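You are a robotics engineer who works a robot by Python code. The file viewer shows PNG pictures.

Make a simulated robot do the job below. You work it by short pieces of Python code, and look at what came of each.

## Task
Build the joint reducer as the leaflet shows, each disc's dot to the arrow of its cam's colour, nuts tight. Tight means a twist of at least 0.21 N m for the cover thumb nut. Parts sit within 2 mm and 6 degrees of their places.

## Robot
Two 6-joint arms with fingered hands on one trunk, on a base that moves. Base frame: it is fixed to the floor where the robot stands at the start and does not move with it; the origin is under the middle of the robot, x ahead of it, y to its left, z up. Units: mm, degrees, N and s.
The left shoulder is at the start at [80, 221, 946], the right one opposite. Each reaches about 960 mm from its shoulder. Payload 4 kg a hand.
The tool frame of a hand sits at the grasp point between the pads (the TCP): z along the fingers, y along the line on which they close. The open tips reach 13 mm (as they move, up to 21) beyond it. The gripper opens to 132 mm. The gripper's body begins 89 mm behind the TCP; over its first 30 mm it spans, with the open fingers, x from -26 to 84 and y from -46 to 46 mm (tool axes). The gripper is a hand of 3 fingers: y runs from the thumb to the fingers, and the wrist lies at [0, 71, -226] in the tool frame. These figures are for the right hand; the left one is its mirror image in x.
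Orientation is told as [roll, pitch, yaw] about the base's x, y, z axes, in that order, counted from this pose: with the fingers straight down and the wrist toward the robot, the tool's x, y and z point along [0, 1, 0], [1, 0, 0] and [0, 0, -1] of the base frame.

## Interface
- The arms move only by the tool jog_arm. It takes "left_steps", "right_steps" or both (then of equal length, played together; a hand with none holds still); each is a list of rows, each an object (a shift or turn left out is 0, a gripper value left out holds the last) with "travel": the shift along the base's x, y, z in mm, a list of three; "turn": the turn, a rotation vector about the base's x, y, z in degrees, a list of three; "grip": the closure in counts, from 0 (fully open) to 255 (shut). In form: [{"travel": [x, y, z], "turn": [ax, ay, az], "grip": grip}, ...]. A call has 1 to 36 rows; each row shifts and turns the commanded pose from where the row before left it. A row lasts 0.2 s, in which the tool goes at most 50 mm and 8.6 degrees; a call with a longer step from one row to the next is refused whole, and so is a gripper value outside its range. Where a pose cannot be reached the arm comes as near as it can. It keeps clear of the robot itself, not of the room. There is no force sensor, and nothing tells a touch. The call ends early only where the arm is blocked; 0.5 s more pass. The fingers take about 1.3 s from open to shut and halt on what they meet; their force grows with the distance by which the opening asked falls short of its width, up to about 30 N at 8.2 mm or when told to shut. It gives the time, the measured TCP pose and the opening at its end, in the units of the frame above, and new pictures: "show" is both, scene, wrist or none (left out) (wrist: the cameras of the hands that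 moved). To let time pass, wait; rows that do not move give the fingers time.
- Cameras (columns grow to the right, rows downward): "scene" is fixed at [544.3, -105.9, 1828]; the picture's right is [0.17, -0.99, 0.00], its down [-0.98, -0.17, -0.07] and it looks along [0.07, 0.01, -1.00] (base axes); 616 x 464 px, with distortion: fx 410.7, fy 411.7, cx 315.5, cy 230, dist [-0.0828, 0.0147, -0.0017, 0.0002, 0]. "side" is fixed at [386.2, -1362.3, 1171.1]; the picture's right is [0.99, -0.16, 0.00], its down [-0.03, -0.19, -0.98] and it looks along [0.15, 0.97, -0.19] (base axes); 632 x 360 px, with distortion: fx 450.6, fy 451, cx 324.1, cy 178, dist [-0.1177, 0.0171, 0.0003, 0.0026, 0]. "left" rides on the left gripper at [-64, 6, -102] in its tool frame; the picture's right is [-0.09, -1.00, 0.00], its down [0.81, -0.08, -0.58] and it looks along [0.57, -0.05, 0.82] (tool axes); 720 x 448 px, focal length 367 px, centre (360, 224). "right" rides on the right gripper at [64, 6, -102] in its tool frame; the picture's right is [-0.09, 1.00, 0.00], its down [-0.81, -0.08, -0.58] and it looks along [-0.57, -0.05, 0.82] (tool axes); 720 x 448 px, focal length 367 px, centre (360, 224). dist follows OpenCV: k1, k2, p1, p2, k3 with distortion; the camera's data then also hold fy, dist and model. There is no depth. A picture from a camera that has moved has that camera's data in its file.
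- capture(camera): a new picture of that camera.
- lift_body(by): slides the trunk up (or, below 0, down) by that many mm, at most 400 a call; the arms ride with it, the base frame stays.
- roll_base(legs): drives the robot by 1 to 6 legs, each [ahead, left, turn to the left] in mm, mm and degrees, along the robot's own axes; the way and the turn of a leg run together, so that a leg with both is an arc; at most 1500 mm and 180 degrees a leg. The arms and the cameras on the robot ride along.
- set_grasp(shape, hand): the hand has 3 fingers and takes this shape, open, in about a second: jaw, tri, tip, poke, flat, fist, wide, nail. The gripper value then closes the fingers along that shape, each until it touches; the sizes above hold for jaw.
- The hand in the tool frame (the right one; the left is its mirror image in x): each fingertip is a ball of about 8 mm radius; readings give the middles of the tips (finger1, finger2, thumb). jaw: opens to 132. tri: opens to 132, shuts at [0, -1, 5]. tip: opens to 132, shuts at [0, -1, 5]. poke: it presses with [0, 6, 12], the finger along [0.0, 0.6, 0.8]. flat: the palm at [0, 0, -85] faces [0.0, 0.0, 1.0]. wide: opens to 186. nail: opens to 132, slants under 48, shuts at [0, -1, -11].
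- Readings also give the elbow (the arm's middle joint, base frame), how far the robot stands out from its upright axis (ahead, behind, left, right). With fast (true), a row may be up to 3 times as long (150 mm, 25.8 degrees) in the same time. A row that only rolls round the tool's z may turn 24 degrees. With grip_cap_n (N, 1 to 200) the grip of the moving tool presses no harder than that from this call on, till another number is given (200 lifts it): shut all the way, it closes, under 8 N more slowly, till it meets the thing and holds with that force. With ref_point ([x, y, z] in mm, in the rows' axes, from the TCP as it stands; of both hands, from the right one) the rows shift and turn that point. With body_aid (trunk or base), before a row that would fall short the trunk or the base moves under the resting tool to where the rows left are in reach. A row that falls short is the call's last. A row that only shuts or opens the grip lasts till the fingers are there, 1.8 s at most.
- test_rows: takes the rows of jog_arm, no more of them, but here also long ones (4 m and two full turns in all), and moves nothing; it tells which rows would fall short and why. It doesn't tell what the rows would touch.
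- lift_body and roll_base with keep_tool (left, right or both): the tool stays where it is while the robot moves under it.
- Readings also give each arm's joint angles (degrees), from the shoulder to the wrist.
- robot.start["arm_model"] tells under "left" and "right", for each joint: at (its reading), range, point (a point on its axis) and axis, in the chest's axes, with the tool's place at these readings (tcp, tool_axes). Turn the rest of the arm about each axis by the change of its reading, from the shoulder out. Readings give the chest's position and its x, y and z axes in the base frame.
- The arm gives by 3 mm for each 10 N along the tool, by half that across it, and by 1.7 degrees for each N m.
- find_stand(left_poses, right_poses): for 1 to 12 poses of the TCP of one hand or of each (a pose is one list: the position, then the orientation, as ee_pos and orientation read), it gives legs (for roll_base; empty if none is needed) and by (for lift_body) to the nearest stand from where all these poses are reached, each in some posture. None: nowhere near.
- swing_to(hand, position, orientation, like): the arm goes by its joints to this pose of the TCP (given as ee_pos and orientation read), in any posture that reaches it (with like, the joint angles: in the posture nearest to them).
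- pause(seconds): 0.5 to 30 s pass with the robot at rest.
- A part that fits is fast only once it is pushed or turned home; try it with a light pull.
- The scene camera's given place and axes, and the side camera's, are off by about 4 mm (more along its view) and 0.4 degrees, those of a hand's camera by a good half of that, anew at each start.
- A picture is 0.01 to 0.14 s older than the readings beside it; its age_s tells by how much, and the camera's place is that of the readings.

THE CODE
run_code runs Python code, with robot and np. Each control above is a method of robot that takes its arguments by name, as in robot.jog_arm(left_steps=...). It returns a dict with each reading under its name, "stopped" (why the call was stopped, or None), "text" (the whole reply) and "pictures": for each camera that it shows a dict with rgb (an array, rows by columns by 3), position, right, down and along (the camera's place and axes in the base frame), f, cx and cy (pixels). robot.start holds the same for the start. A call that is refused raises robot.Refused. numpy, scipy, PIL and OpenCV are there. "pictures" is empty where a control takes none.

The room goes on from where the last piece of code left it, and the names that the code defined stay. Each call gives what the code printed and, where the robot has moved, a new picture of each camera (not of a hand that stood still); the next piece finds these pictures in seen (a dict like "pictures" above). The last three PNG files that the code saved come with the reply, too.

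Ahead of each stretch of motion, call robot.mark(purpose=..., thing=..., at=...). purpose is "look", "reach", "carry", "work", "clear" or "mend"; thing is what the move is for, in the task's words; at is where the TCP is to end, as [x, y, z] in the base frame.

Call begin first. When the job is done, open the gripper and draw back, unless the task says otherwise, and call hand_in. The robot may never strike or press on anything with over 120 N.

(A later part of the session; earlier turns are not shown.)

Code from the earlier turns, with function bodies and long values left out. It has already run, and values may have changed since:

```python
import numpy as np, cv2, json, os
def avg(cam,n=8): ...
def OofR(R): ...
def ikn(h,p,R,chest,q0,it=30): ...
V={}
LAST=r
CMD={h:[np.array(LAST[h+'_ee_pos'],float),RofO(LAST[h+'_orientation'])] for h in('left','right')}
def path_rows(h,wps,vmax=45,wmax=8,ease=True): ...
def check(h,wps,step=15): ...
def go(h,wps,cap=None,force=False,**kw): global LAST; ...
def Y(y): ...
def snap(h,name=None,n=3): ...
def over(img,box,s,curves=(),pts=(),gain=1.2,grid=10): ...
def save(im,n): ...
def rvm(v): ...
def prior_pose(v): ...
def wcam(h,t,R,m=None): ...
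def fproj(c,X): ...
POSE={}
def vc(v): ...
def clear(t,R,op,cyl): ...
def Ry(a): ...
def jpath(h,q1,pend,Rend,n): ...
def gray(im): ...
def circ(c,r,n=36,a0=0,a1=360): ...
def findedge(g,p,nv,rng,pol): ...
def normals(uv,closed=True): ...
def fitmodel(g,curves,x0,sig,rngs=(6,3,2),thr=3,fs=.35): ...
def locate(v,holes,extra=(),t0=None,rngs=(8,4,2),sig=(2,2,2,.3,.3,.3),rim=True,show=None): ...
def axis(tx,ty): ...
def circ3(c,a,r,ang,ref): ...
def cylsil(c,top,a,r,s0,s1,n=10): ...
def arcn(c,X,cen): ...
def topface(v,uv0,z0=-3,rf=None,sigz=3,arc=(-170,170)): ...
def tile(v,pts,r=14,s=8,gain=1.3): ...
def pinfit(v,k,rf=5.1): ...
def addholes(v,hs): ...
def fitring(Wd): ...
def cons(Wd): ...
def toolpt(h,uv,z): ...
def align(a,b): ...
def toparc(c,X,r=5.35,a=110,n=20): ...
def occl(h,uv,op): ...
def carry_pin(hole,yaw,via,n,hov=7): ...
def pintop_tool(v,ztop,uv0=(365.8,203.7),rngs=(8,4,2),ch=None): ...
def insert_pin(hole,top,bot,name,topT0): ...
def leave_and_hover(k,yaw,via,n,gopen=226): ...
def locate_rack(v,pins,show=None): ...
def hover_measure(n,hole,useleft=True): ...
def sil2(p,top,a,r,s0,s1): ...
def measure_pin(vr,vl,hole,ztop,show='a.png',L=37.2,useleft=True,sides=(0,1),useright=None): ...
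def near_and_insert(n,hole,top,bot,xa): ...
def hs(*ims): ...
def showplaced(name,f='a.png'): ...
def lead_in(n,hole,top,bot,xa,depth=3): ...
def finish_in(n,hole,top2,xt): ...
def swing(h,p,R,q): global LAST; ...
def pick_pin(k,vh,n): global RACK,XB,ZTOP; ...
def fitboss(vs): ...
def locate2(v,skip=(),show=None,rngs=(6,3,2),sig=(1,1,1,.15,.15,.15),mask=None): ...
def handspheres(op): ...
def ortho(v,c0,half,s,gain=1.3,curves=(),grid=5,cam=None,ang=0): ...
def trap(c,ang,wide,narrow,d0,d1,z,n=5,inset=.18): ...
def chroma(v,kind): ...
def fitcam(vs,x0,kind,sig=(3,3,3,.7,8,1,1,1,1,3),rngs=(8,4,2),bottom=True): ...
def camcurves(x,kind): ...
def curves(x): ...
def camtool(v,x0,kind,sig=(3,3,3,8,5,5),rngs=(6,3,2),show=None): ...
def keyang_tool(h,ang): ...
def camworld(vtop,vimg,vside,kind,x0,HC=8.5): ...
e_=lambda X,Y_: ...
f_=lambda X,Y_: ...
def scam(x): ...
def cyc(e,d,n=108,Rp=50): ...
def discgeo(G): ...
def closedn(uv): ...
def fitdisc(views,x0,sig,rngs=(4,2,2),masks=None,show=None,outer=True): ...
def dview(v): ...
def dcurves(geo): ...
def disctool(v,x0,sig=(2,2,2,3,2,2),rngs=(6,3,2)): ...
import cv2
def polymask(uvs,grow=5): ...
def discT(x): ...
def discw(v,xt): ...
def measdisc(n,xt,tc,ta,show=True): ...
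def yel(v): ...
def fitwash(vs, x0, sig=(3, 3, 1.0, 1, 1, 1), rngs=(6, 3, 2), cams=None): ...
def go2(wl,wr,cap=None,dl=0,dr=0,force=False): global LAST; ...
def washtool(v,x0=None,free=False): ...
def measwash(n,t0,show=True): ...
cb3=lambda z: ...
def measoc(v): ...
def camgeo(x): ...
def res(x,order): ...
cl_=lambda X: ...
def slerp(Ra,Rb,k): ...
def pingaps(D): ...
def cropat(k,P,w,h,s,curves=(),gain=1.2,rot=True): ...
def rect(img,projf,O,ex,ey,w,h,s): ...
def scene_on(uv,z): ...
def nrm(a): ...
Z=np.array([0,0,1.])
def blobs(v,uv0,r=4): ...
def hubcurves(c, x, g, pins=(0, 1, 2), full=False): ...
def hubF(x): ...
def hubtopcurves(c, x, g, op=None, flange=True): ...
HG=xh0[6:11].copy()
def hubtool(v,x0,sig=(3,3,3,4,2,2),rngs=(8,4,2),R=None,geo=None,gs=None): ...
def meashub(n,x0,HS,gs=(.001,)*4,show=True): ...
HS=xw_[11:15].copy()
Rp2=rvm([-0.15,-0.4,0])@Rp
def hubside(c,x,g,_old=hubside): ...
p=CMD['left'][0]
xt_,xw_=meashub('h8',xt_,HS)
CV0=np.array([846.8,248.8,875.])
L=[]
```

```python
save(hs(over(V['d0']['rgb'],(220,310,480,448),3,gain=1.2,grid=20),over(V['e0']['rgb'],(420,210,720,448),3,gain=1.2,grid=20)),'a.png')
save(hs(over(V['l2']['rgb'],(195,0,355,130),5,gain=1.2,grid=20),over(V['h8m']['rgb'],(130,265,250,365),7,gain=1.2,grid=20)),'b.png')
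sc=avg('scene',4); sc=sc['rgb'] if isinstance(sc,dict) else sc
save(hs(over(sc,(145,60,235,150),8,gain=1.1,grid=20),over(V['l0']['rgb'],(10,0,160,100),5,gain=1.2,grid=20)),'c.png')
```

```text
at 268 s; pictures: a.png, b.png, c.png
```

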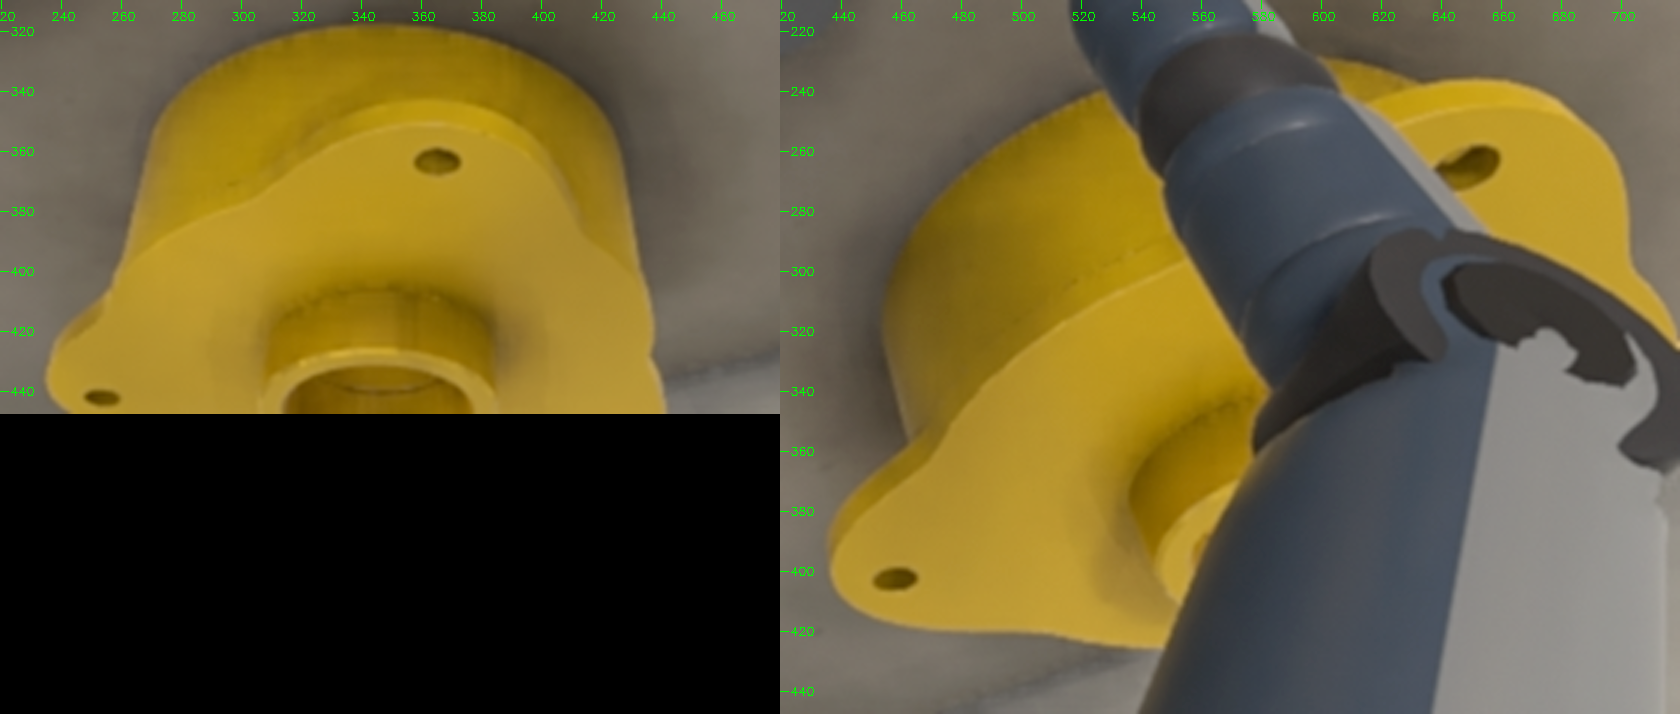

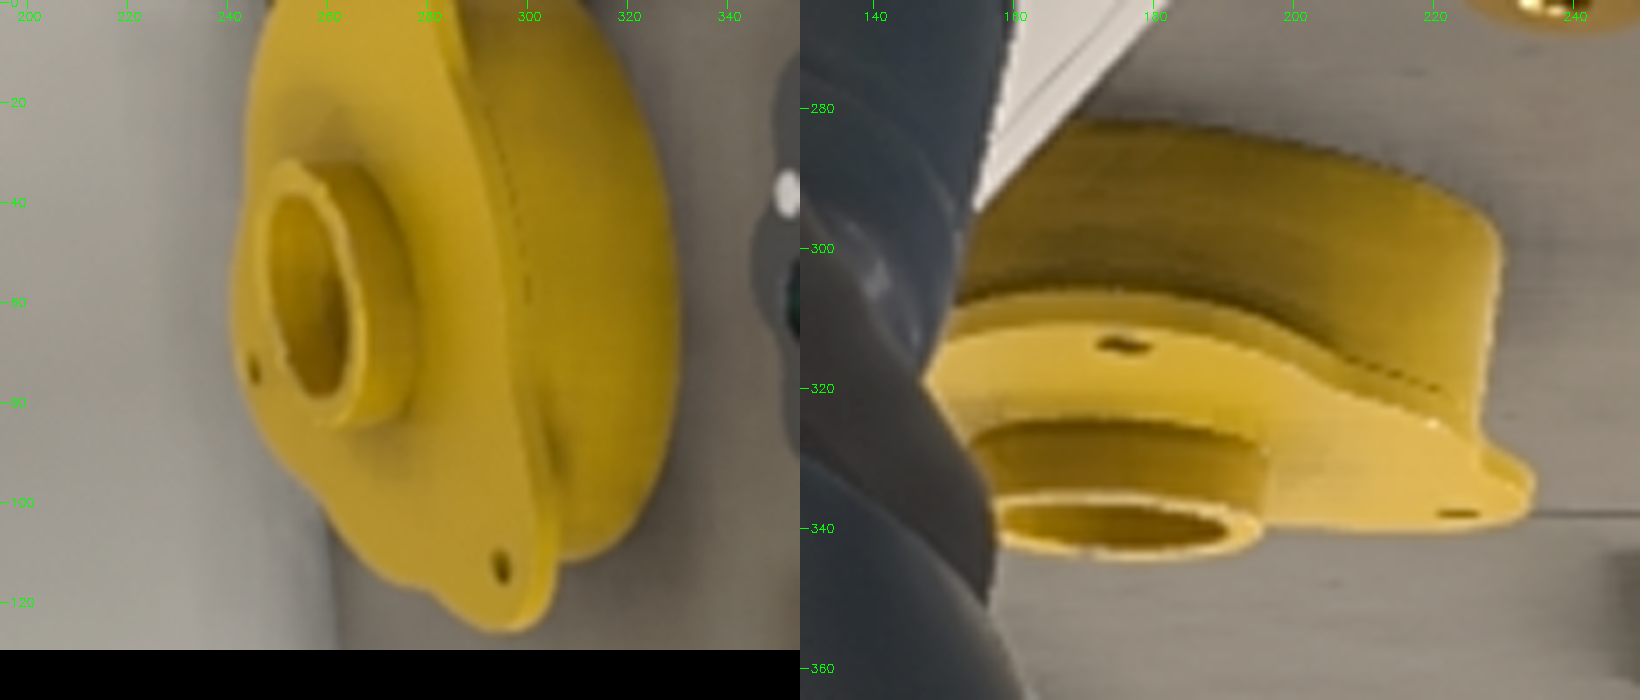

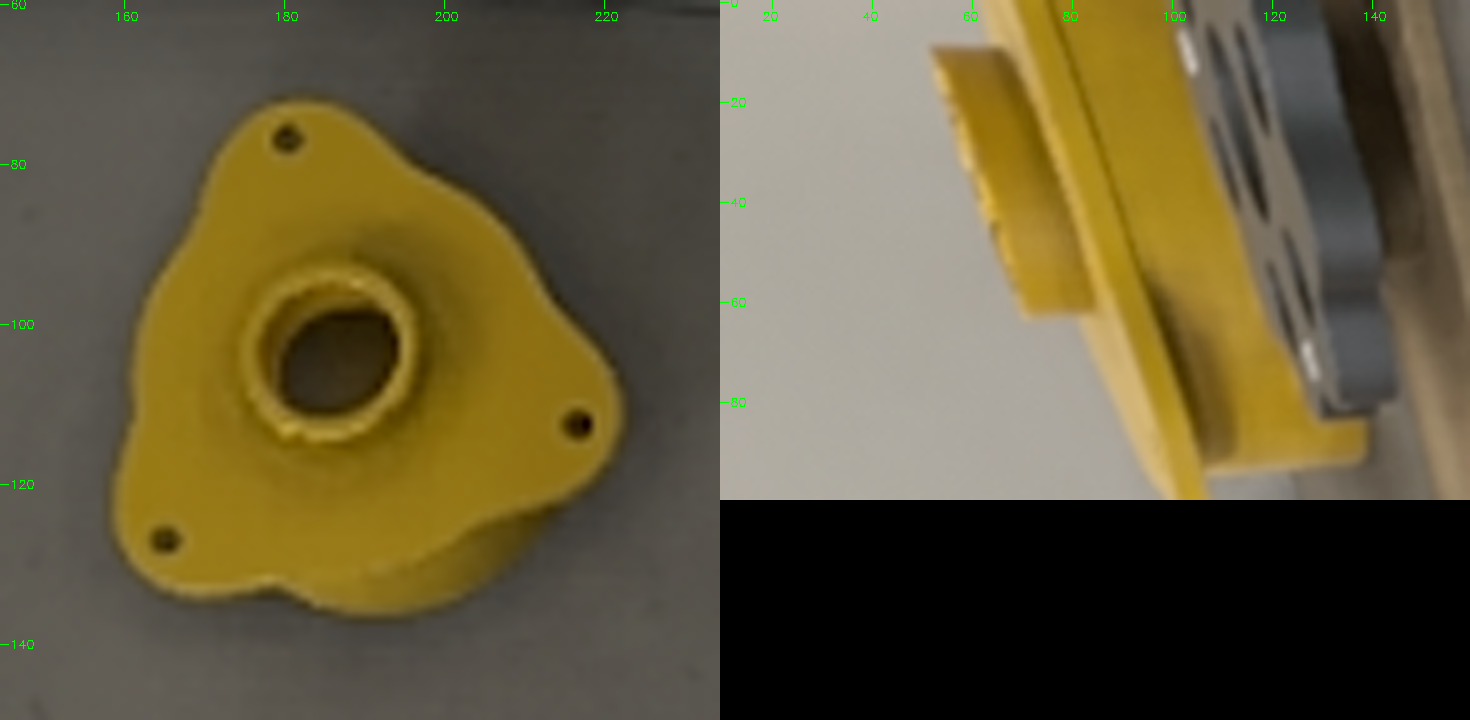

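```python
for k in('d0','l2'):
    if k not in POSE: POSE[k]=prior_pose(V[k])
def yl(v):
    a=V[v]['rgb'].astype(float); return (a[...,0]+a[...,1])/2-a[...,2]
def covF(x): return rvm([x[4],x[5],0])@rvm([0,0,x[3]])
# x: plate-top centre(3), lug angle, tilts(2), Hp (plate top above wall bottom), Rw, Hc, Rc, Rbore, rlug
def covcurves(v,c,x,parts):
    F=covF(x); n=F[:,2]; T=x[:3]; Hp,Rw,Hc,Rc_,Rb,rl=x[6:12]; d=T-c['position']; g=gray(V[v]['rgb']); y=yl(v); out=[]
    for k,a in parts:
        if k=='lug':
            P=T+F@[74*np.cos(np.radians(a)),74*np.sin(np.radians(a)),0]; uv=fproj(c,circ3(P,n,rl,np.arange(0,360,30),d)); out.append((uv,1,closedn(uv),g))
        if k=='wallb':
            B=T-n*Hp; uv,m=arcn(c,circ3(B,n,Rw,np.linspace(*a,20),-d),B); out.append((uv,-1,m,y))
        if k=='colb':
            uv,m=arcn(c,circ3(T,n,Rc_,np.linspace(*a,14),-d),T); out.append((uv,1,m,g))
        if k=='bore':
            B=T+n*Hc; uv,m=arcn(c,circ3(B,n,Rb,np.linspace(*a,16),-d),B); out.append((uv,1,m,g))
        if k=='colt':
            B=T+n*Hc; uv,m=arcn(c,circ3(B,n,Rc_-.3,np.linspace(*a,14),-d),B); out.append((uv,-1,m,g))
    return out
PARTS={'d0':[('lug',120),('lug',240),('wallb',(-70,70)),('colb',(-60,60)),('bore',(-80,80)),('colt',(-50,50))],
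 'e0':[('lug',120),('lug',240),('wallb',(10,75))],
 'h8m':[('lug',240),('lug',120),('wallb',(-75,5)),('colb',(-70,50)),('bore',(-180,170)),('colt',(-60,50))]}
x0=np.array([846.8,248.8,886,25,0,0,45,62,14,26,21,4.7])
c=vc('e0'); print([fproj(c,(x0[:3]+rvm([0,0,a])@[-62,0,-45])[None]).round().tolist() for a in(-60,0,60)])
CVX,info=fitmodel(None,lambda x:sum([covcurves(v,vc(v),x,p) for v,p in PARTS.items()],[]),x0,[4,4,4,3,.01,.01,4,4,4,3,3,1],(7,4,2)); print(CVX.round(2),info['n'],info['inl'],info['rms'])
save(hs(*[over(V[v]['rgb'],b,s,[q[0] for q in covcurves(v,vc(v),CVX,PARTS[v])],gain=1.2,grid=0) for v,b,s in(('d0',(220,310,480,448),3),('h8m',(130,265,250,365),6))]),'a.png')
save(over(V['e0']['rgb'],(420,210,720,448),3,[q[0] for q in covcurves('e0',vc('e0'),CVX,PARTS['e0'])]),'b.png')
ch=LAST['chest position']; print(ch)
for P in([847,249,902],[847,249,940],[760,215,990],[700,90,1005],[682,-72,1005],[682,-72,935]):
    s=''
    for y in range(170,281,10):
        q,e,mg=ikn('left',np.array(P,float),Y(y),ch,np.array([-10,20,70,-35,-75,-110.]),80); s+=f' {y}:{mg:.0f}' if e<1 else f' {y}:x'
    print(P,s)
```

```text
[[[627.0, 241.0]], [[514.0, 248.0]], [[452.0, 315.0]]]
[846.94 251.07 883.19  24.89   0.     0.    43.05  62.63  13.15  27.28
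  20.15   4.36] 213 187 0.2434302098629994
[141.5, -2.2, 1509.4]
[847, 249, 902]  170:-29 180:-13 190:4 200:19 210:34 220:44 230:39 240:33 250:23 260:x 270:x 280:x
[847, 249, 940]  170:-26 180:-12 190:3 200:17 210:30 220:42 230:50 240:46 250:40 260:33 270:21 280:x
[760, 215, 990]  170:-20 180:-8 190:4 200:16 210:27 220:37 230:34 240:29 250:23 260:18 270:12 280:7
[700, 90, 1005]  170:-2 180:9 190:20 200:30 210:32 220:27 230:21 240:16 250:10 260:5 270:-1 280:-6
[682, -72, 1005]  170:17 180:28 190:36 200:31 210:26 220:21 230:15 240:10 250:5 260:-0 270:-5 280:-9
[682, -72, 935]  170:21 180:33 190:44 200:41 210:35 220:30 230:24 240:19 250:14 260:10 270:6 280:3
at 268 s; pictures: a.png, b.png
```

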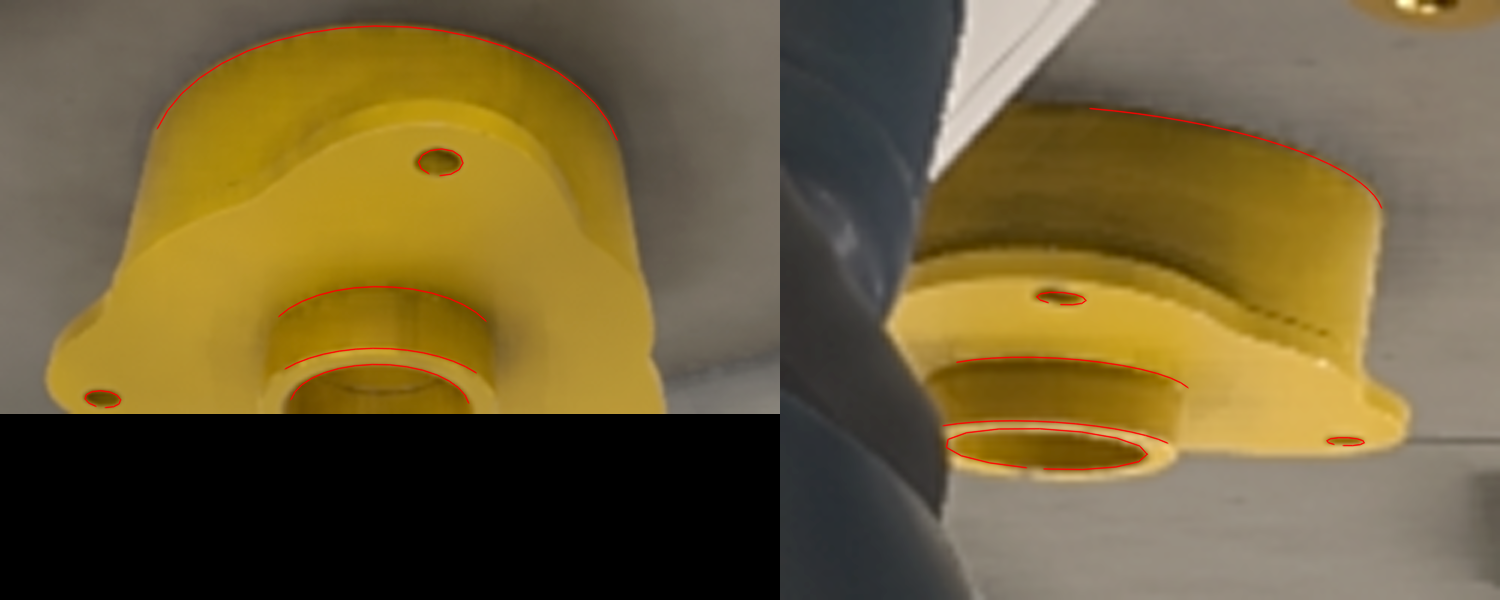

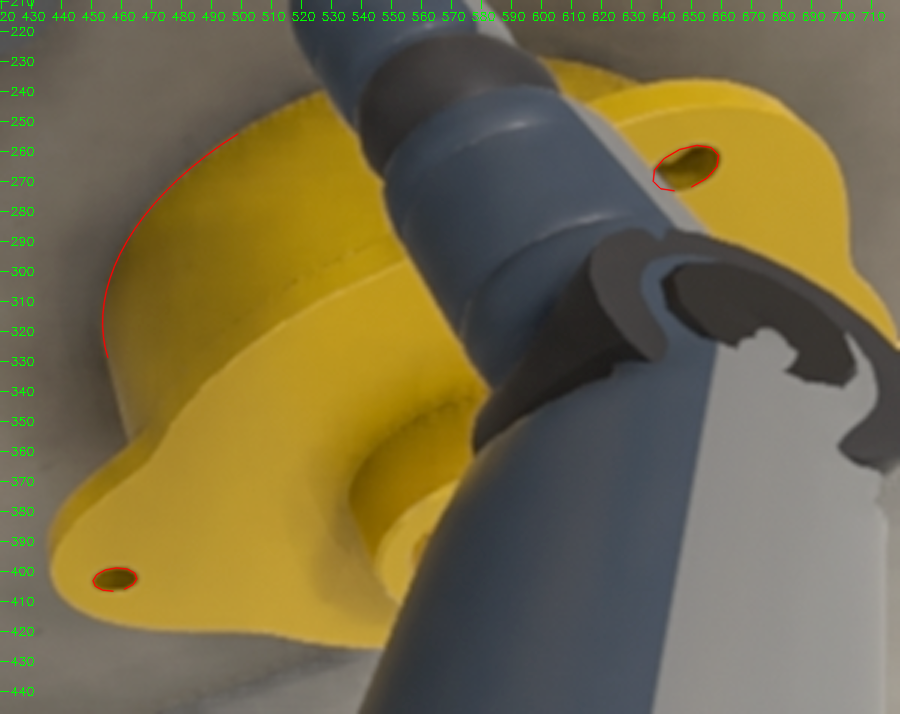

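```python
Rc0=Y(215.0); tg=np.r_[CVX[:2]-1.0*Rc0[:2,1],928.]-np.array([-1.8,0.8,1.5]); p=CMD['left'][0]
wps=[(p+[0,0,42],Rp2,140,22),(p+[18,50,52],Y(228),120),(np.r_[tg[:2]+[-25,-40],965],Y(217),118),(np.r_[tg[:2],945],Rc0,118,35),(tg,Rc0,118,18)]
print(check('left',wps))
robot.mark(purpose='reach',thing='cover',at=[float(a) for a in tg])
r=go('left',wps,cap=20)
snap('left','c0'); snap('right','c0m'); POSE['c0']=prior_pose(V['c0']); print(POSE['c0'][0])
save(V['c0']['rgb'],'a.png'); save(over(V['c0m']['rgb'],(250,150,510,330),4,gain=1.3,grid=20),'b.png')
```

```text
(np.float64(20.1), np.float64(0.0), array([  -1.,   33.,   53.,  -27.,  -55., -134.]))
left t 271.0 stopped None pos [846.3, 252.9, 928.3] ori [0.0, 0.0, -145.0] d [-3.3  2.1  1.8] [ 0.  0. -0.] open 69.3 tips [[-11.5, 43.1, 4.0], [11.7, 42.9, 4.9], [0.0, -43.8, 3.6]]
[846.15031235 253.09768345 927.8875893 ]
at 271 s; pictures: scene, left, side, a.png, b.png
```

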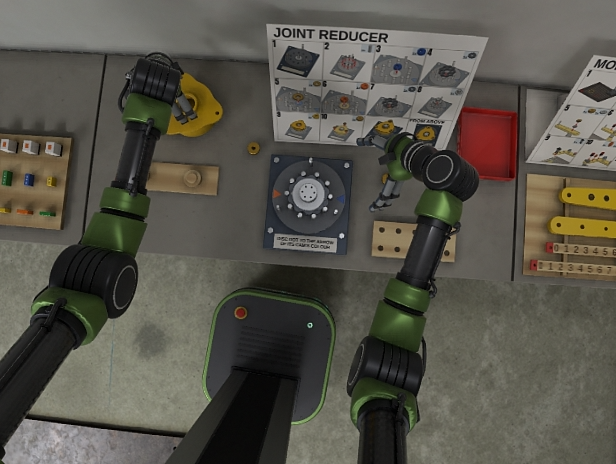

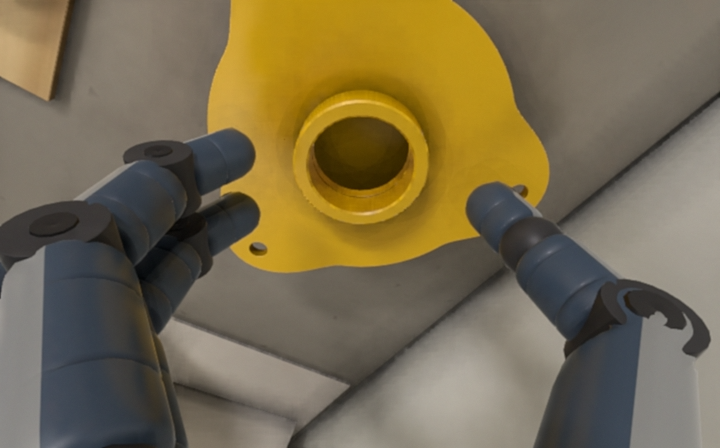

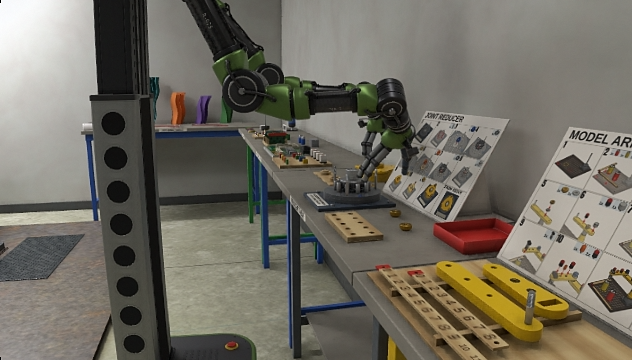

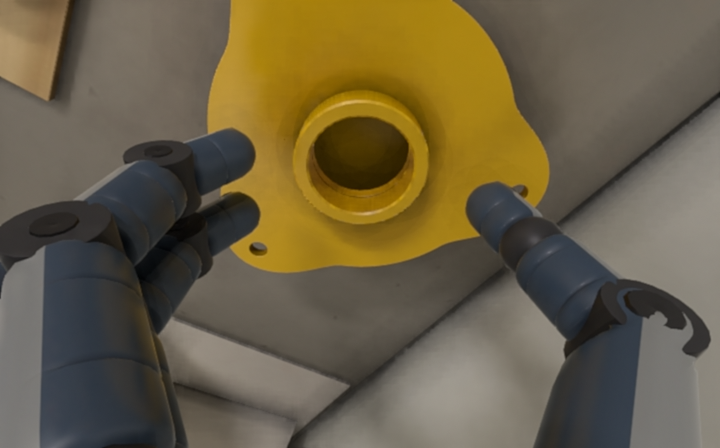

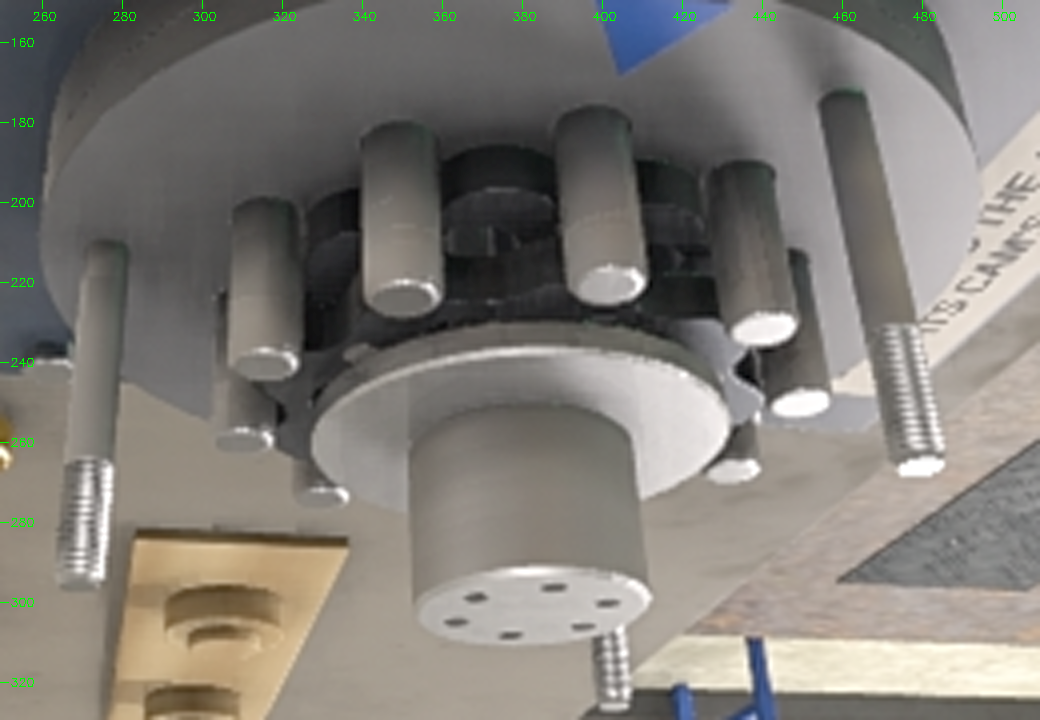

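```python
save(over(V['c0']['rgb'],(280,75,440,235),7,gain=1.3,grid=20),'b.png')
c=vc('c0'); y=yl('c0')
from scipy.ndimage import map_coordinates
# outline points
x=CVX.copy()
PARTS['c0']=[('lug',240),('bore',(-75,75))]
xq,info=fitmodel(None,lambda x:covcurves('c0',c,x,PARTS['c0']),CVX,[3,3,.01,2,.01,.01]+[.01]*4+[1,.5],(7,4,2)); print(xq.round(2),info['n'],info['inl'])
pts=[]
for a in np.arange(0,360,2.):
    rr=np.arange(50,100,.1); P=xq[:3]+rr[:,None]*np.array([np.cos(np.radians(a)),np.sin(np.radians(a)),0]); uv=fproj(c,P)
    if (uv[:,1]<3).any() and uv[int(150),1]<3: continue
    s=map_coordinates(y,[uv[:,1],uv[:,0]],order=1,mode='nearest'); ins=np.nonzero(s>70)[0]
    if not len(ins): continue
    j=ins[-1]
    if j>len(rr)-25 or uv[j,1]<4: continue
    out_=s[j+20]; col=V['c0']['rgb'][int(uv[j+20,1]),int(uv[j+20,0])].astype(int)
    if occl('left',uv[j:j+1],69)[0]: continue
    pts.append((a,rr[j]))
pts=np.array(pts); print([(int(a),round(r,1)) for a,r in pts][::3])
img=np.full((500,1300,3),255,np.uint8)
for a,r in pts:
    th=abs((a-xq[3]+60)%120-60); k=int((a-xq[3])%360//60); cv2.circle(img,(int(th*20+20),int(480-(r-55)*13)),3,[(255,0,0),(0,160,0),(0,0,255),(200,0,200),(0,170,170),(0,0,0)][k],-1)
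save(img,'a.png')
```

```text
[846.31 251.76 883.19  25.22   0.     0.    43.05  62.63  13.15  27.28
  20.66   4.48] 28 22
[(24, np.float64(85.7)), (30, np.float64(84.8)), (36, np.float64(81.6)), (42, np.float64(76.8)), (48, np.float64(71.2)), (54, np.float64(66.2)), (60, np.float64(63.8)), (66, np.float64(63.6)), (72, np.float64(63.6)), (78, np.float64(63.6)), (84, np.float64(63.5)), (90, np.float64(63.5)), (96, np.float64(63.5)), (174, np.float64(66.5)), (180, np.float64(63.9)), (186, np.float64(63.6)), (192, np.float64(63.6)), (198, np.float64(63.6)), (204, np.float64(63.6)), (266, np.float64(85.7)), (272, np.float64(84.3)), (278, np.float64(80.5)), (284, np.float64(75.4)), (290, np.float64(69.9)), (296, np.float64(65.5)), (302, np.float64(64.0)), (308, np.float64(64.1)), (314, np.float64(64.1)), (320, np.float64(64.0)), (326, np.float64(64.0)), (332, np.float64(64.1)), (338, np.float64(64.1)), (344, np.float64(64.1)), (350, np.float64(64.3)), (356, np.float64(66.9))]
at 271 s; pictures: b.png, a.png
```

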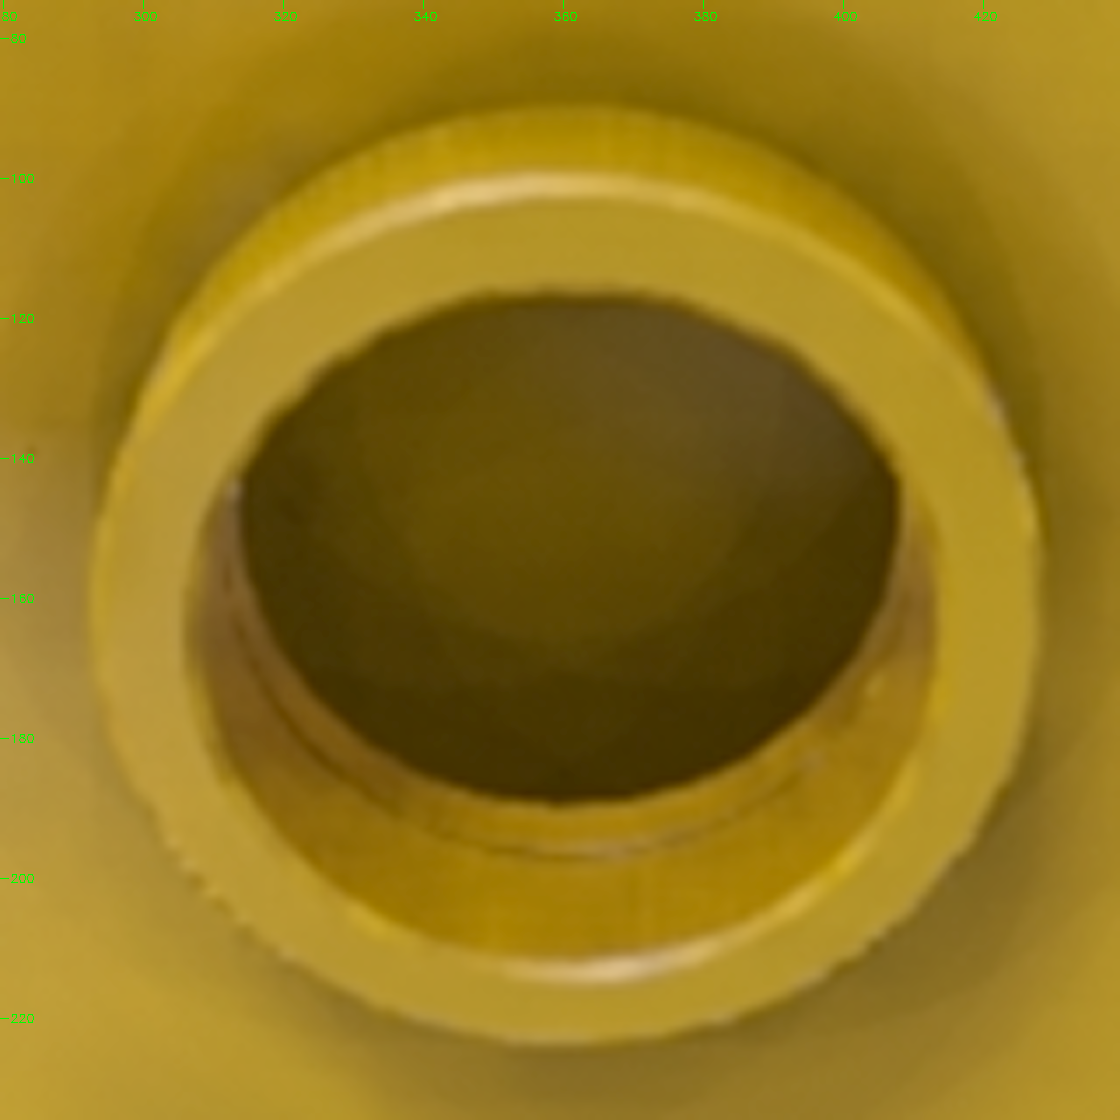

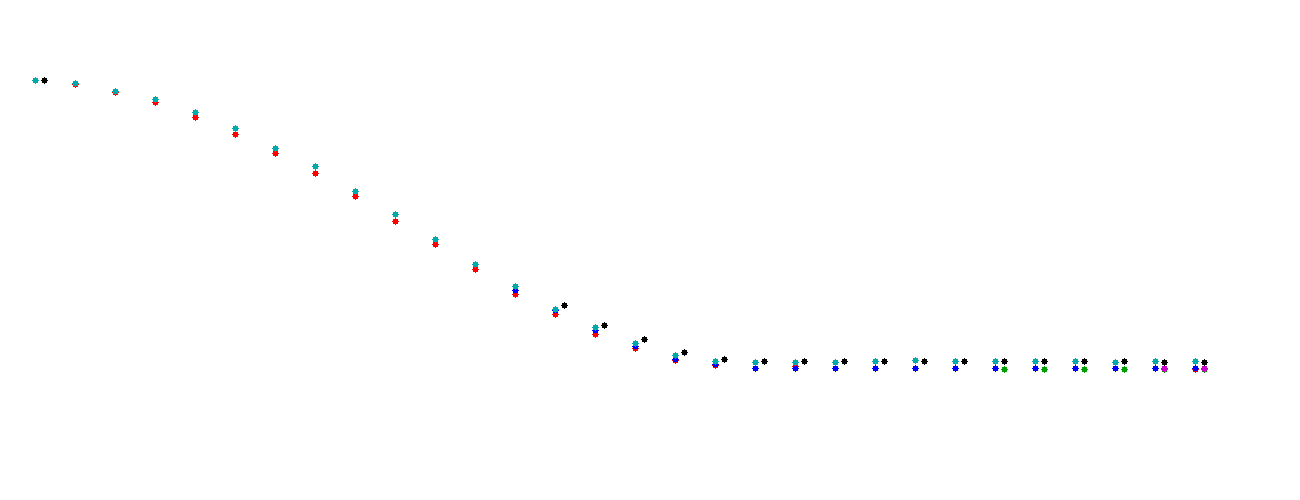

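```python
def outl(th,R0,A,t0):
    a=np.abs((th+60)%120-60); return R0+A*np.where(a<t0,np.cos(np.pi*a/(2*t0))**2,0)
# x: top centre(3), angle, tilts(2), R0,A,t0, rlug, Hc,Rc,Rb,Tp
class CovTop:
    def __init__(s,v,c,x0,op,useb=True):
        s.c=c; s.g=gray(V[v]['rgb']); s.y=yl(v); s.useb=useb; th=np.arange(0,360,2.); X=s.outline(x0,th); uv=fproj(c,X)
        s.ok=(uv[:,0]>6)&(uv[:,0]<714)&(uv[:,1]>6)&(uv[:,1]<442)&~occl('left',uv,op)
        s.lugs=[]
        for a in(0,120,240):
            P=x0[:3]+covF(x0)@[74*np.cos(np.radians(a)),74*np.sin(np.radians(a)),0]; uv=fproj(c,circ3(P,Z,4.5,np.arange(0,360,30),np.array([1.,0,0])))
            if (uv[:,1]>5).all() and not occl('left',uv,op).any(): s.lugs.append(a)
    def outline(s,x,th):
        r=outl(th,*x[6:9]); return np.c_[r*np.cos(np.radians(th)),r*np.sin(np.radians(th)),0*th]@covF(x).T+x[:3]
    def __call__(s,x):
        c=s.c; F=covF(x); n=F[:,2]; T=x[:3]; rl,Hc,Rc_,Rb,Tp=x[9:14]; d=T-c['position']; out=[]
        uv=fproj(c,s.outline(x,np.arange(0,360,2.))); out.append((uv[s.ok],-1,closedn(uv)[s.ok],s.y))
        for a in s.lugs:
            P=T+F@[74*np.cos(np.radians(a)),74*np.sin(np.radians(a)),0]; uv=fproj(c,circ3(P,n,rl,np.arange(0,360,30),d)); out.append((uv,1,closedn(uv),s.g))
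        B=T+n*(Hc-.7); uv,m=arcn(c,circ3(B,n,Rb,np.linspace(-70,70,24),-d),B); out.append((uv,1 if s.useb else 0,m,s.g if s.useb else s.y))
        B2=T-n*Tp; uv,m=arcn(c,circ3(B2,n,Rb,np.linspace(-60,60,20),d),B2); out.append((uv,1,m,s.g if s.useb else s.y))
        uv,m=arcn(c,circ3(T,n,Rc_,np.linspace(-45,45,14),-d),T); out.append((uv,-1,m,s.g))
        uv,m=arcn(c,circ3(B,n,Rc_,np.linspace(-50,50,14),d),B); out.append((uv,-1,m,s.g))
        return out
x0=np.r_[xq[:6],63.6,22,36,4.5,13.15,27.2,20.6,6]
ct=CovTop('c0',c,x0,69); print(ct.lugs)
xc0,info=fitmodel(None,ct,x0,[2,2,3,1,.01,.01,2,2,3,.5,1,1,1,2],(4,2,2)); print(xc0.round(2),info['n'],info['inl'],info['rms'])
t,R=POSE['c0']; print('tool',R.T@(xc0[:3]-t))
save(over(V['c0']['rgb'],(190,0,570,290),3,pts=info['pts'],gain=1.0,grid=0),'a.png')
```

```text
[]
[846.33 251.71 883.81  25.29   0.    -0.    63.55  21.89  37.75   4.5
  14.58  26.46  21.07   6.2 ] 178 165 0.2038368392604296
tool [ 1.20254264  0.63648317 44.07618765]
at 271 s; pictures: a.png
```

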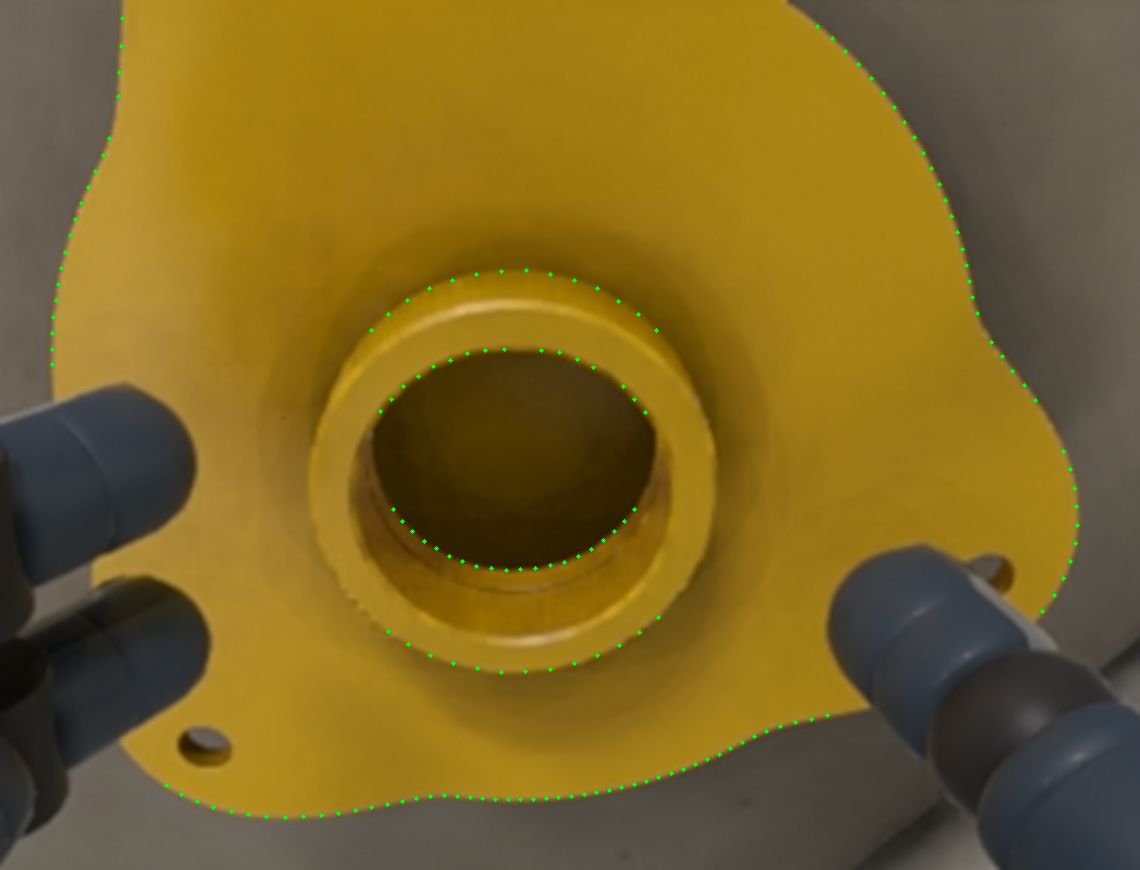

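```python
ct.lugs=[240]
xc0,info=fitmodel(None,ct,xc0,[2,2,3,1,.01,.01,2,2,3,.5,1,1,1,2],(3,2,2)); print(xc0.round(2),info['n'],info['inl'],info['rms'])
CG=xc0[6:].copy(); tt=R.T@(xc0[:3]-t); print('tool',tt)
p=CMD['left'][0]+Rc0@[tt[0],tt[1]-0.8,tt[2]-16.3]; print(p)
robot.mark(purpose='reach',thing='cover',at=[float(a) for a in p])
r=go('left',[(p,Rc0,130,11)])
def covtool(v,x0,sig=(3,3,3,2,1.5,1.5),rngs=(7,4,2),lugs=None,useb=True):
    R=V[v]['cmd'][1]; c=wcam('left',np.zeros(3),R); x0=np.r_[x0[:6],CG]; ct=CovTop(v,c,x0,V[v]['rd']['left_opening'],useb)
    if lugs is not None: ct.lugs=lugs
    x,info=fitmodel(None,ct,x0,list(sig)+[.001]*8,rngs); print(v,x[:6].round(2),info['n'],info['inl'],round(info['rms'],2),'tool',(R.T@x[:3]).round(2))
    return x,over(V[v]['rgb'],(130,0,630,330),2,pts=info['pts'],grid=0)
snap('left','c1'); xc1,im=covtool('c1',np.r_[Rc0@[0,0.8,16.3],25.3,0,0],sig=(3,3,3,2,.01,.01)); save(im,'a.png')
```

```text
[846.61 251.37 882.77  25.1    0.    -0.    64.    22.12  37.98   4.5
  14.79  26.62  21.23   6.23] 190 178 0.2061177813407051
tool [ 1.64544592  0.60151481 45.11555453]
[850.66339952 249.6080148  897.68444547]
left t 272.1 stopped None pos [848.3, 251.2, 897.4] ori [0.0, -0.1, -145.0] d [-2.4  1.6 -0.3] [-0.06  0.08 -0.  ] open 64.3 tips [[-12.5, 40.0, 5.2], [12.8, 39.4, 5.0], [-0.1, -41.3, 3.8]]
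c1 [ -1.29  -0.33 -16.28  25.25   0.    -0.  ] 173 152 0.24 tool [-0.47  1.25 16.28]
at 272 s; pictures: scene, left, side, a.png
```

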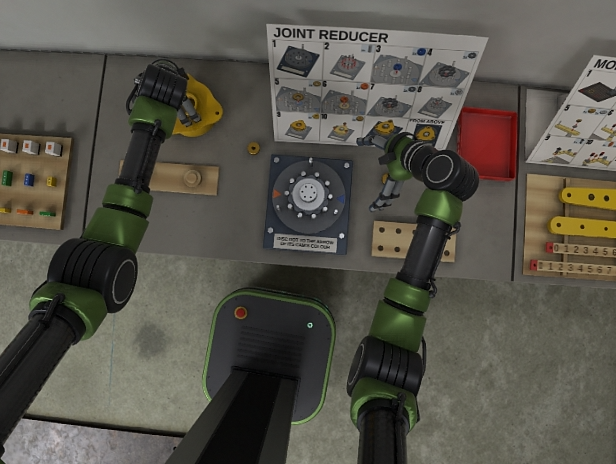

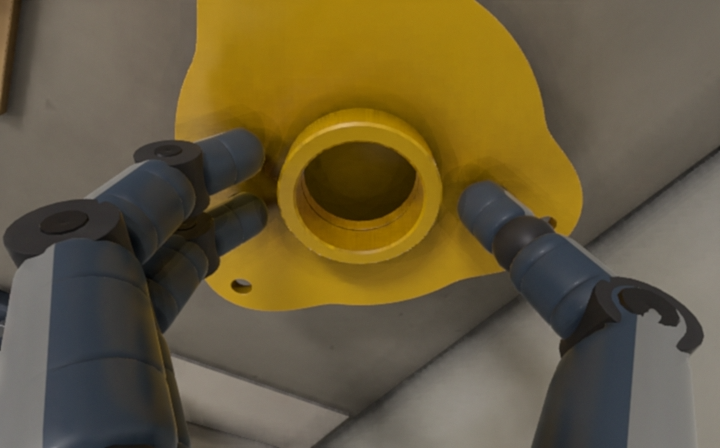

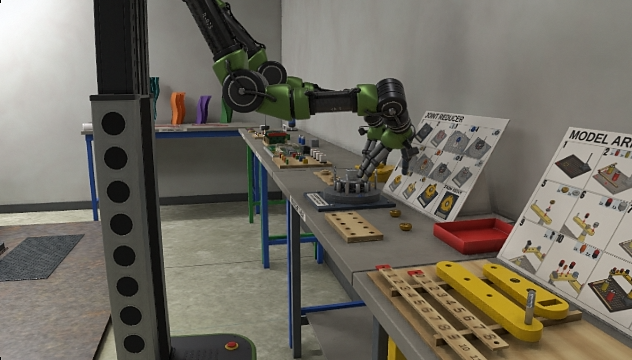

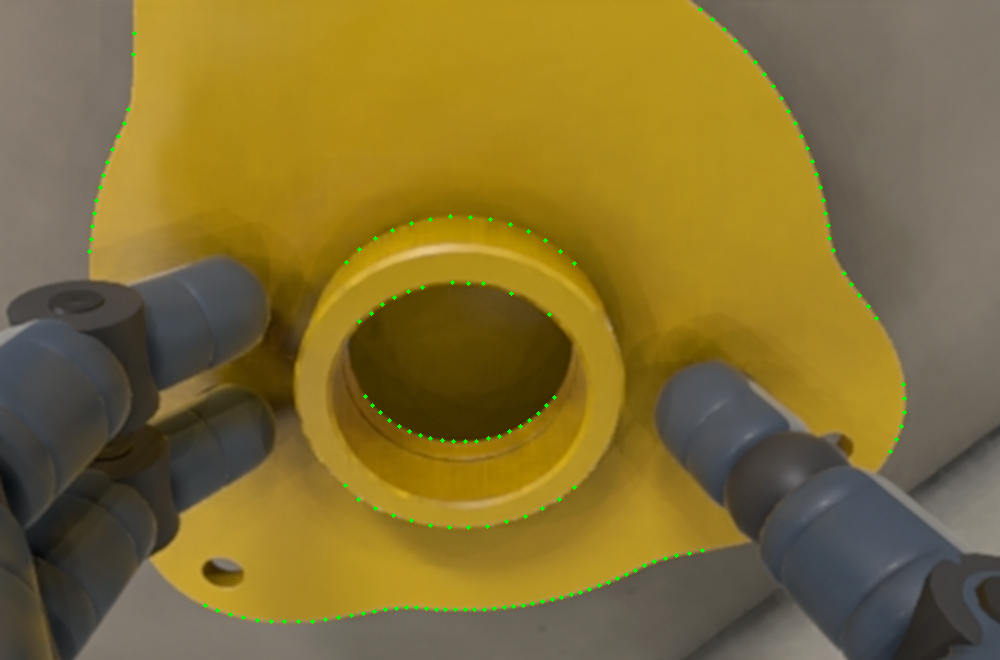

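```python
p=CMD['left'][0]+[0,0,-0.6]
r=go('left',[(p,Rc0,135),(p,Rc0,255)],cap=16)
snap('left','c2'); print(V['c2']['rd']['left_fingertips']); xc2,im=covtool('c2',xc1)
robot.mark(purpose='carry',thing='cover',at=[float(a) for a in p+[0,0,12]])
r=go('left',[(p+[0,0,12],Rc0,255,4)],cap=16)
snap('left','c3'); xc3,im=covtool('c3',xc2); save(im,'a.png')
```

```text
left t 272.9 stopped None pos [849.2, 252.9, 897.2] ori [0.1, -0.2, -145.0] d [-1.5  3.3  0.1] [-0.2   0.11  0.  ] open 48.7 tips [[-11.9, 30.9, 4.1], [11.4, 32.6, 4.7], [-0.2, -30.8, 2.3]]
[[-11.9, 30.9, 4.1], [11.4, 32.6, 4.7], [-0.2, -30.8, 2.3]]
c2 [ -1.81  -0.93 -15.01  25.32   0.22  -0.17] 170 155 0.22 tool [-0.28  2.02 15.01]
left t 274.6 stopped None pos [848.6, 252.1, 910.1] ori [0.1, 0.0, -145.1] d [-2.1  2.5  1. ] [-0.08 -0.06 -0.1 ] open 47.2 tips [[-12.4, 31.1, 5.0], [12.0, 31.8, 5.0], [-0.2, -30.8, 2.3]]
c3 [ -1.73  -0.8  -15.87  25.29   0.92  -0.06] 171 150 0.21 tool [-0.34  1.88 15.87]
at 275 s; pictures: scene, left, side, a.png
```

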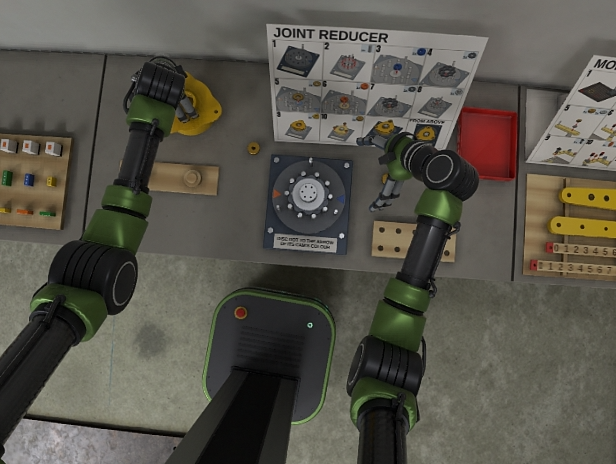

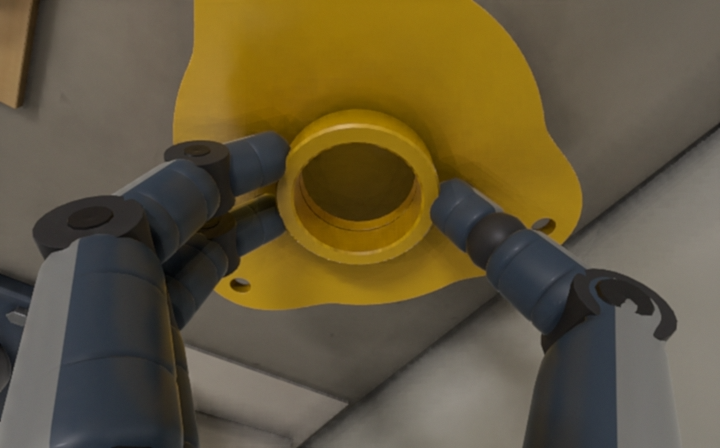

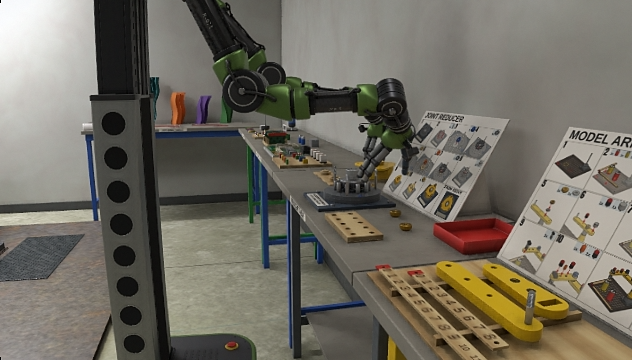

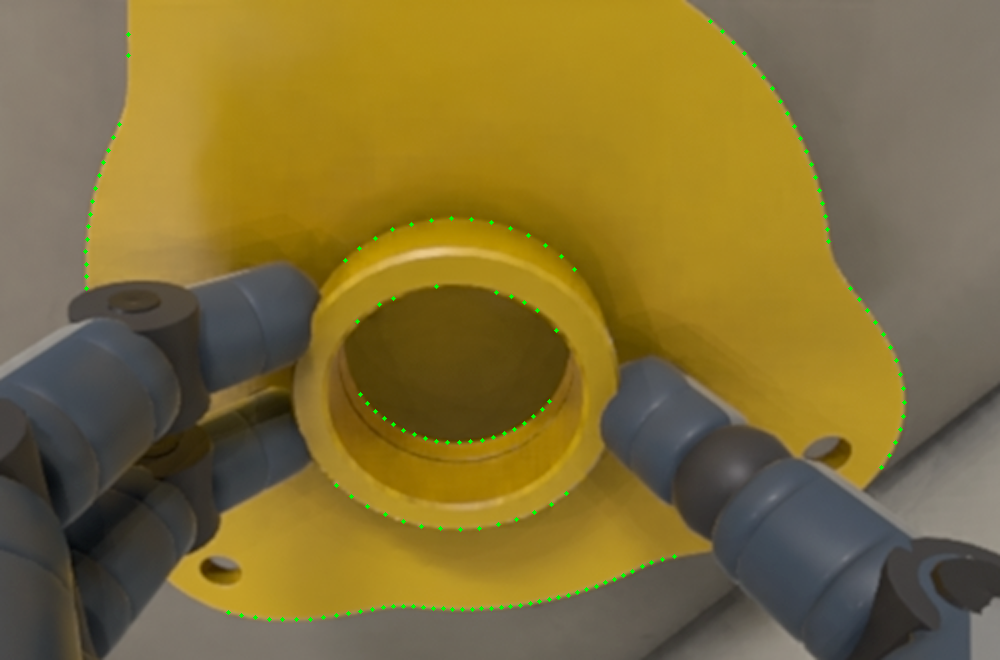

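```python
c=wcam('left',np.zeros(3),Rc0); ct=CovTop('c3',c,xc3,47); ct.lugs=[0,240]
class Part:
    def __init__(s,f): s.f=f
    def __call__(s,x):
        o=s.f(x); uv,p,n,g=o[1]; k=n[:,1]<0.55; o[1]=(uv[:7],p,n[:7],g) if False else o[1]; return o
xq,info=fitmodel(None,ct,xc3,[2,2,3,1,1,1,2,2,3,.5,1,1,1,2],(3,2,2)); print(xq.round(2),info['n'],info['inl'],info['rms'])
CG=xq[6:].copy(); xc3=xq.copy()
Ftc=Rc0.T@covF(xc3); Ttc=Rc0.T@xc3[:3]; Rq=rvm([0,0,5.19])@Ftc.T; print(OofR(Rq),Ttc)
CC=np.array([682.3,-72.05]); tg=np.r_[CC,951.]-Rq@Ttc-np.array([-1.7,0.6,0.8]); print(tg)
p0=CMD['left'][0]
wps=[(p0+[-6,-3,12],None,None,8),(np.array([800,215,965.]),Y(212),None,22),(np.array([730,110,1004.]),Y(204),None,30),(np.r_[tg[:2]+[6,22],1006],slerp(Y(204),Rq,.9),None,30),(np.r_[tg[:2],1000],Rq,None,13),(tg+[0,0,10],Rq,None,11),(tg,Rq,None,5)]
print(check('left',wps),len(path_rows('left',wps)[0]))
robot.mark(purpose='carry',thing='cover',at=[float(a) for a in tg])
r=go('left',wps,cap=16)
snap('left','c4'); snap('right','c4m'); xc4,im=covtool('c4',np.r_[Rq@Ttc,5.19,0,0],lugs=[0,240],useb=False); save(im,'a.png'); save(over(V['c4m']['rgb'],(230,150,530,400),4,gain=1.3,grid=20),'b.png')
```

```text
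[-1.780e+00 -7.200e-01 -1.558e+01  2.518e+01  9.800e-01  2.000e-02
  6.386e+01  2.222e+01  3.782e+01  4.500e+00  1.465e+01  2.658e+01
  2.136e+01  6.420e+00] 192 178 0.19922922051087752
[   0.81642788   -0.5500465  -164.99559867] [-0.43800758  1.87231261 15.5783351 ]
[686.00880875 -72.33518921 965.76430246]
(np.float64(31.6), np.float64(0.0), array([ -38.,   20.,   80.,  -31.,  -75., -126.])) 24
left t 280.4 stopped None pos [684.3, -70.5, 967.2] ori [0.6, -0.5, -165.1] d [-1.7  1.8  1.4] [ 0.22  0.01 -0.11] open 47.0 tips [[-12.4, 31.1, 5.0], [12.0, 31.8, 5.0], [-0.2, -30.8, 2.3]]
c4 [ -1.66  -0.62 -16.05   5.08  -0.49  -0.04] 181 150 0.26 tool [-0.06  1.61 16.07]
at 280 s; pictures: scene, left, side, a.png, b.png
```

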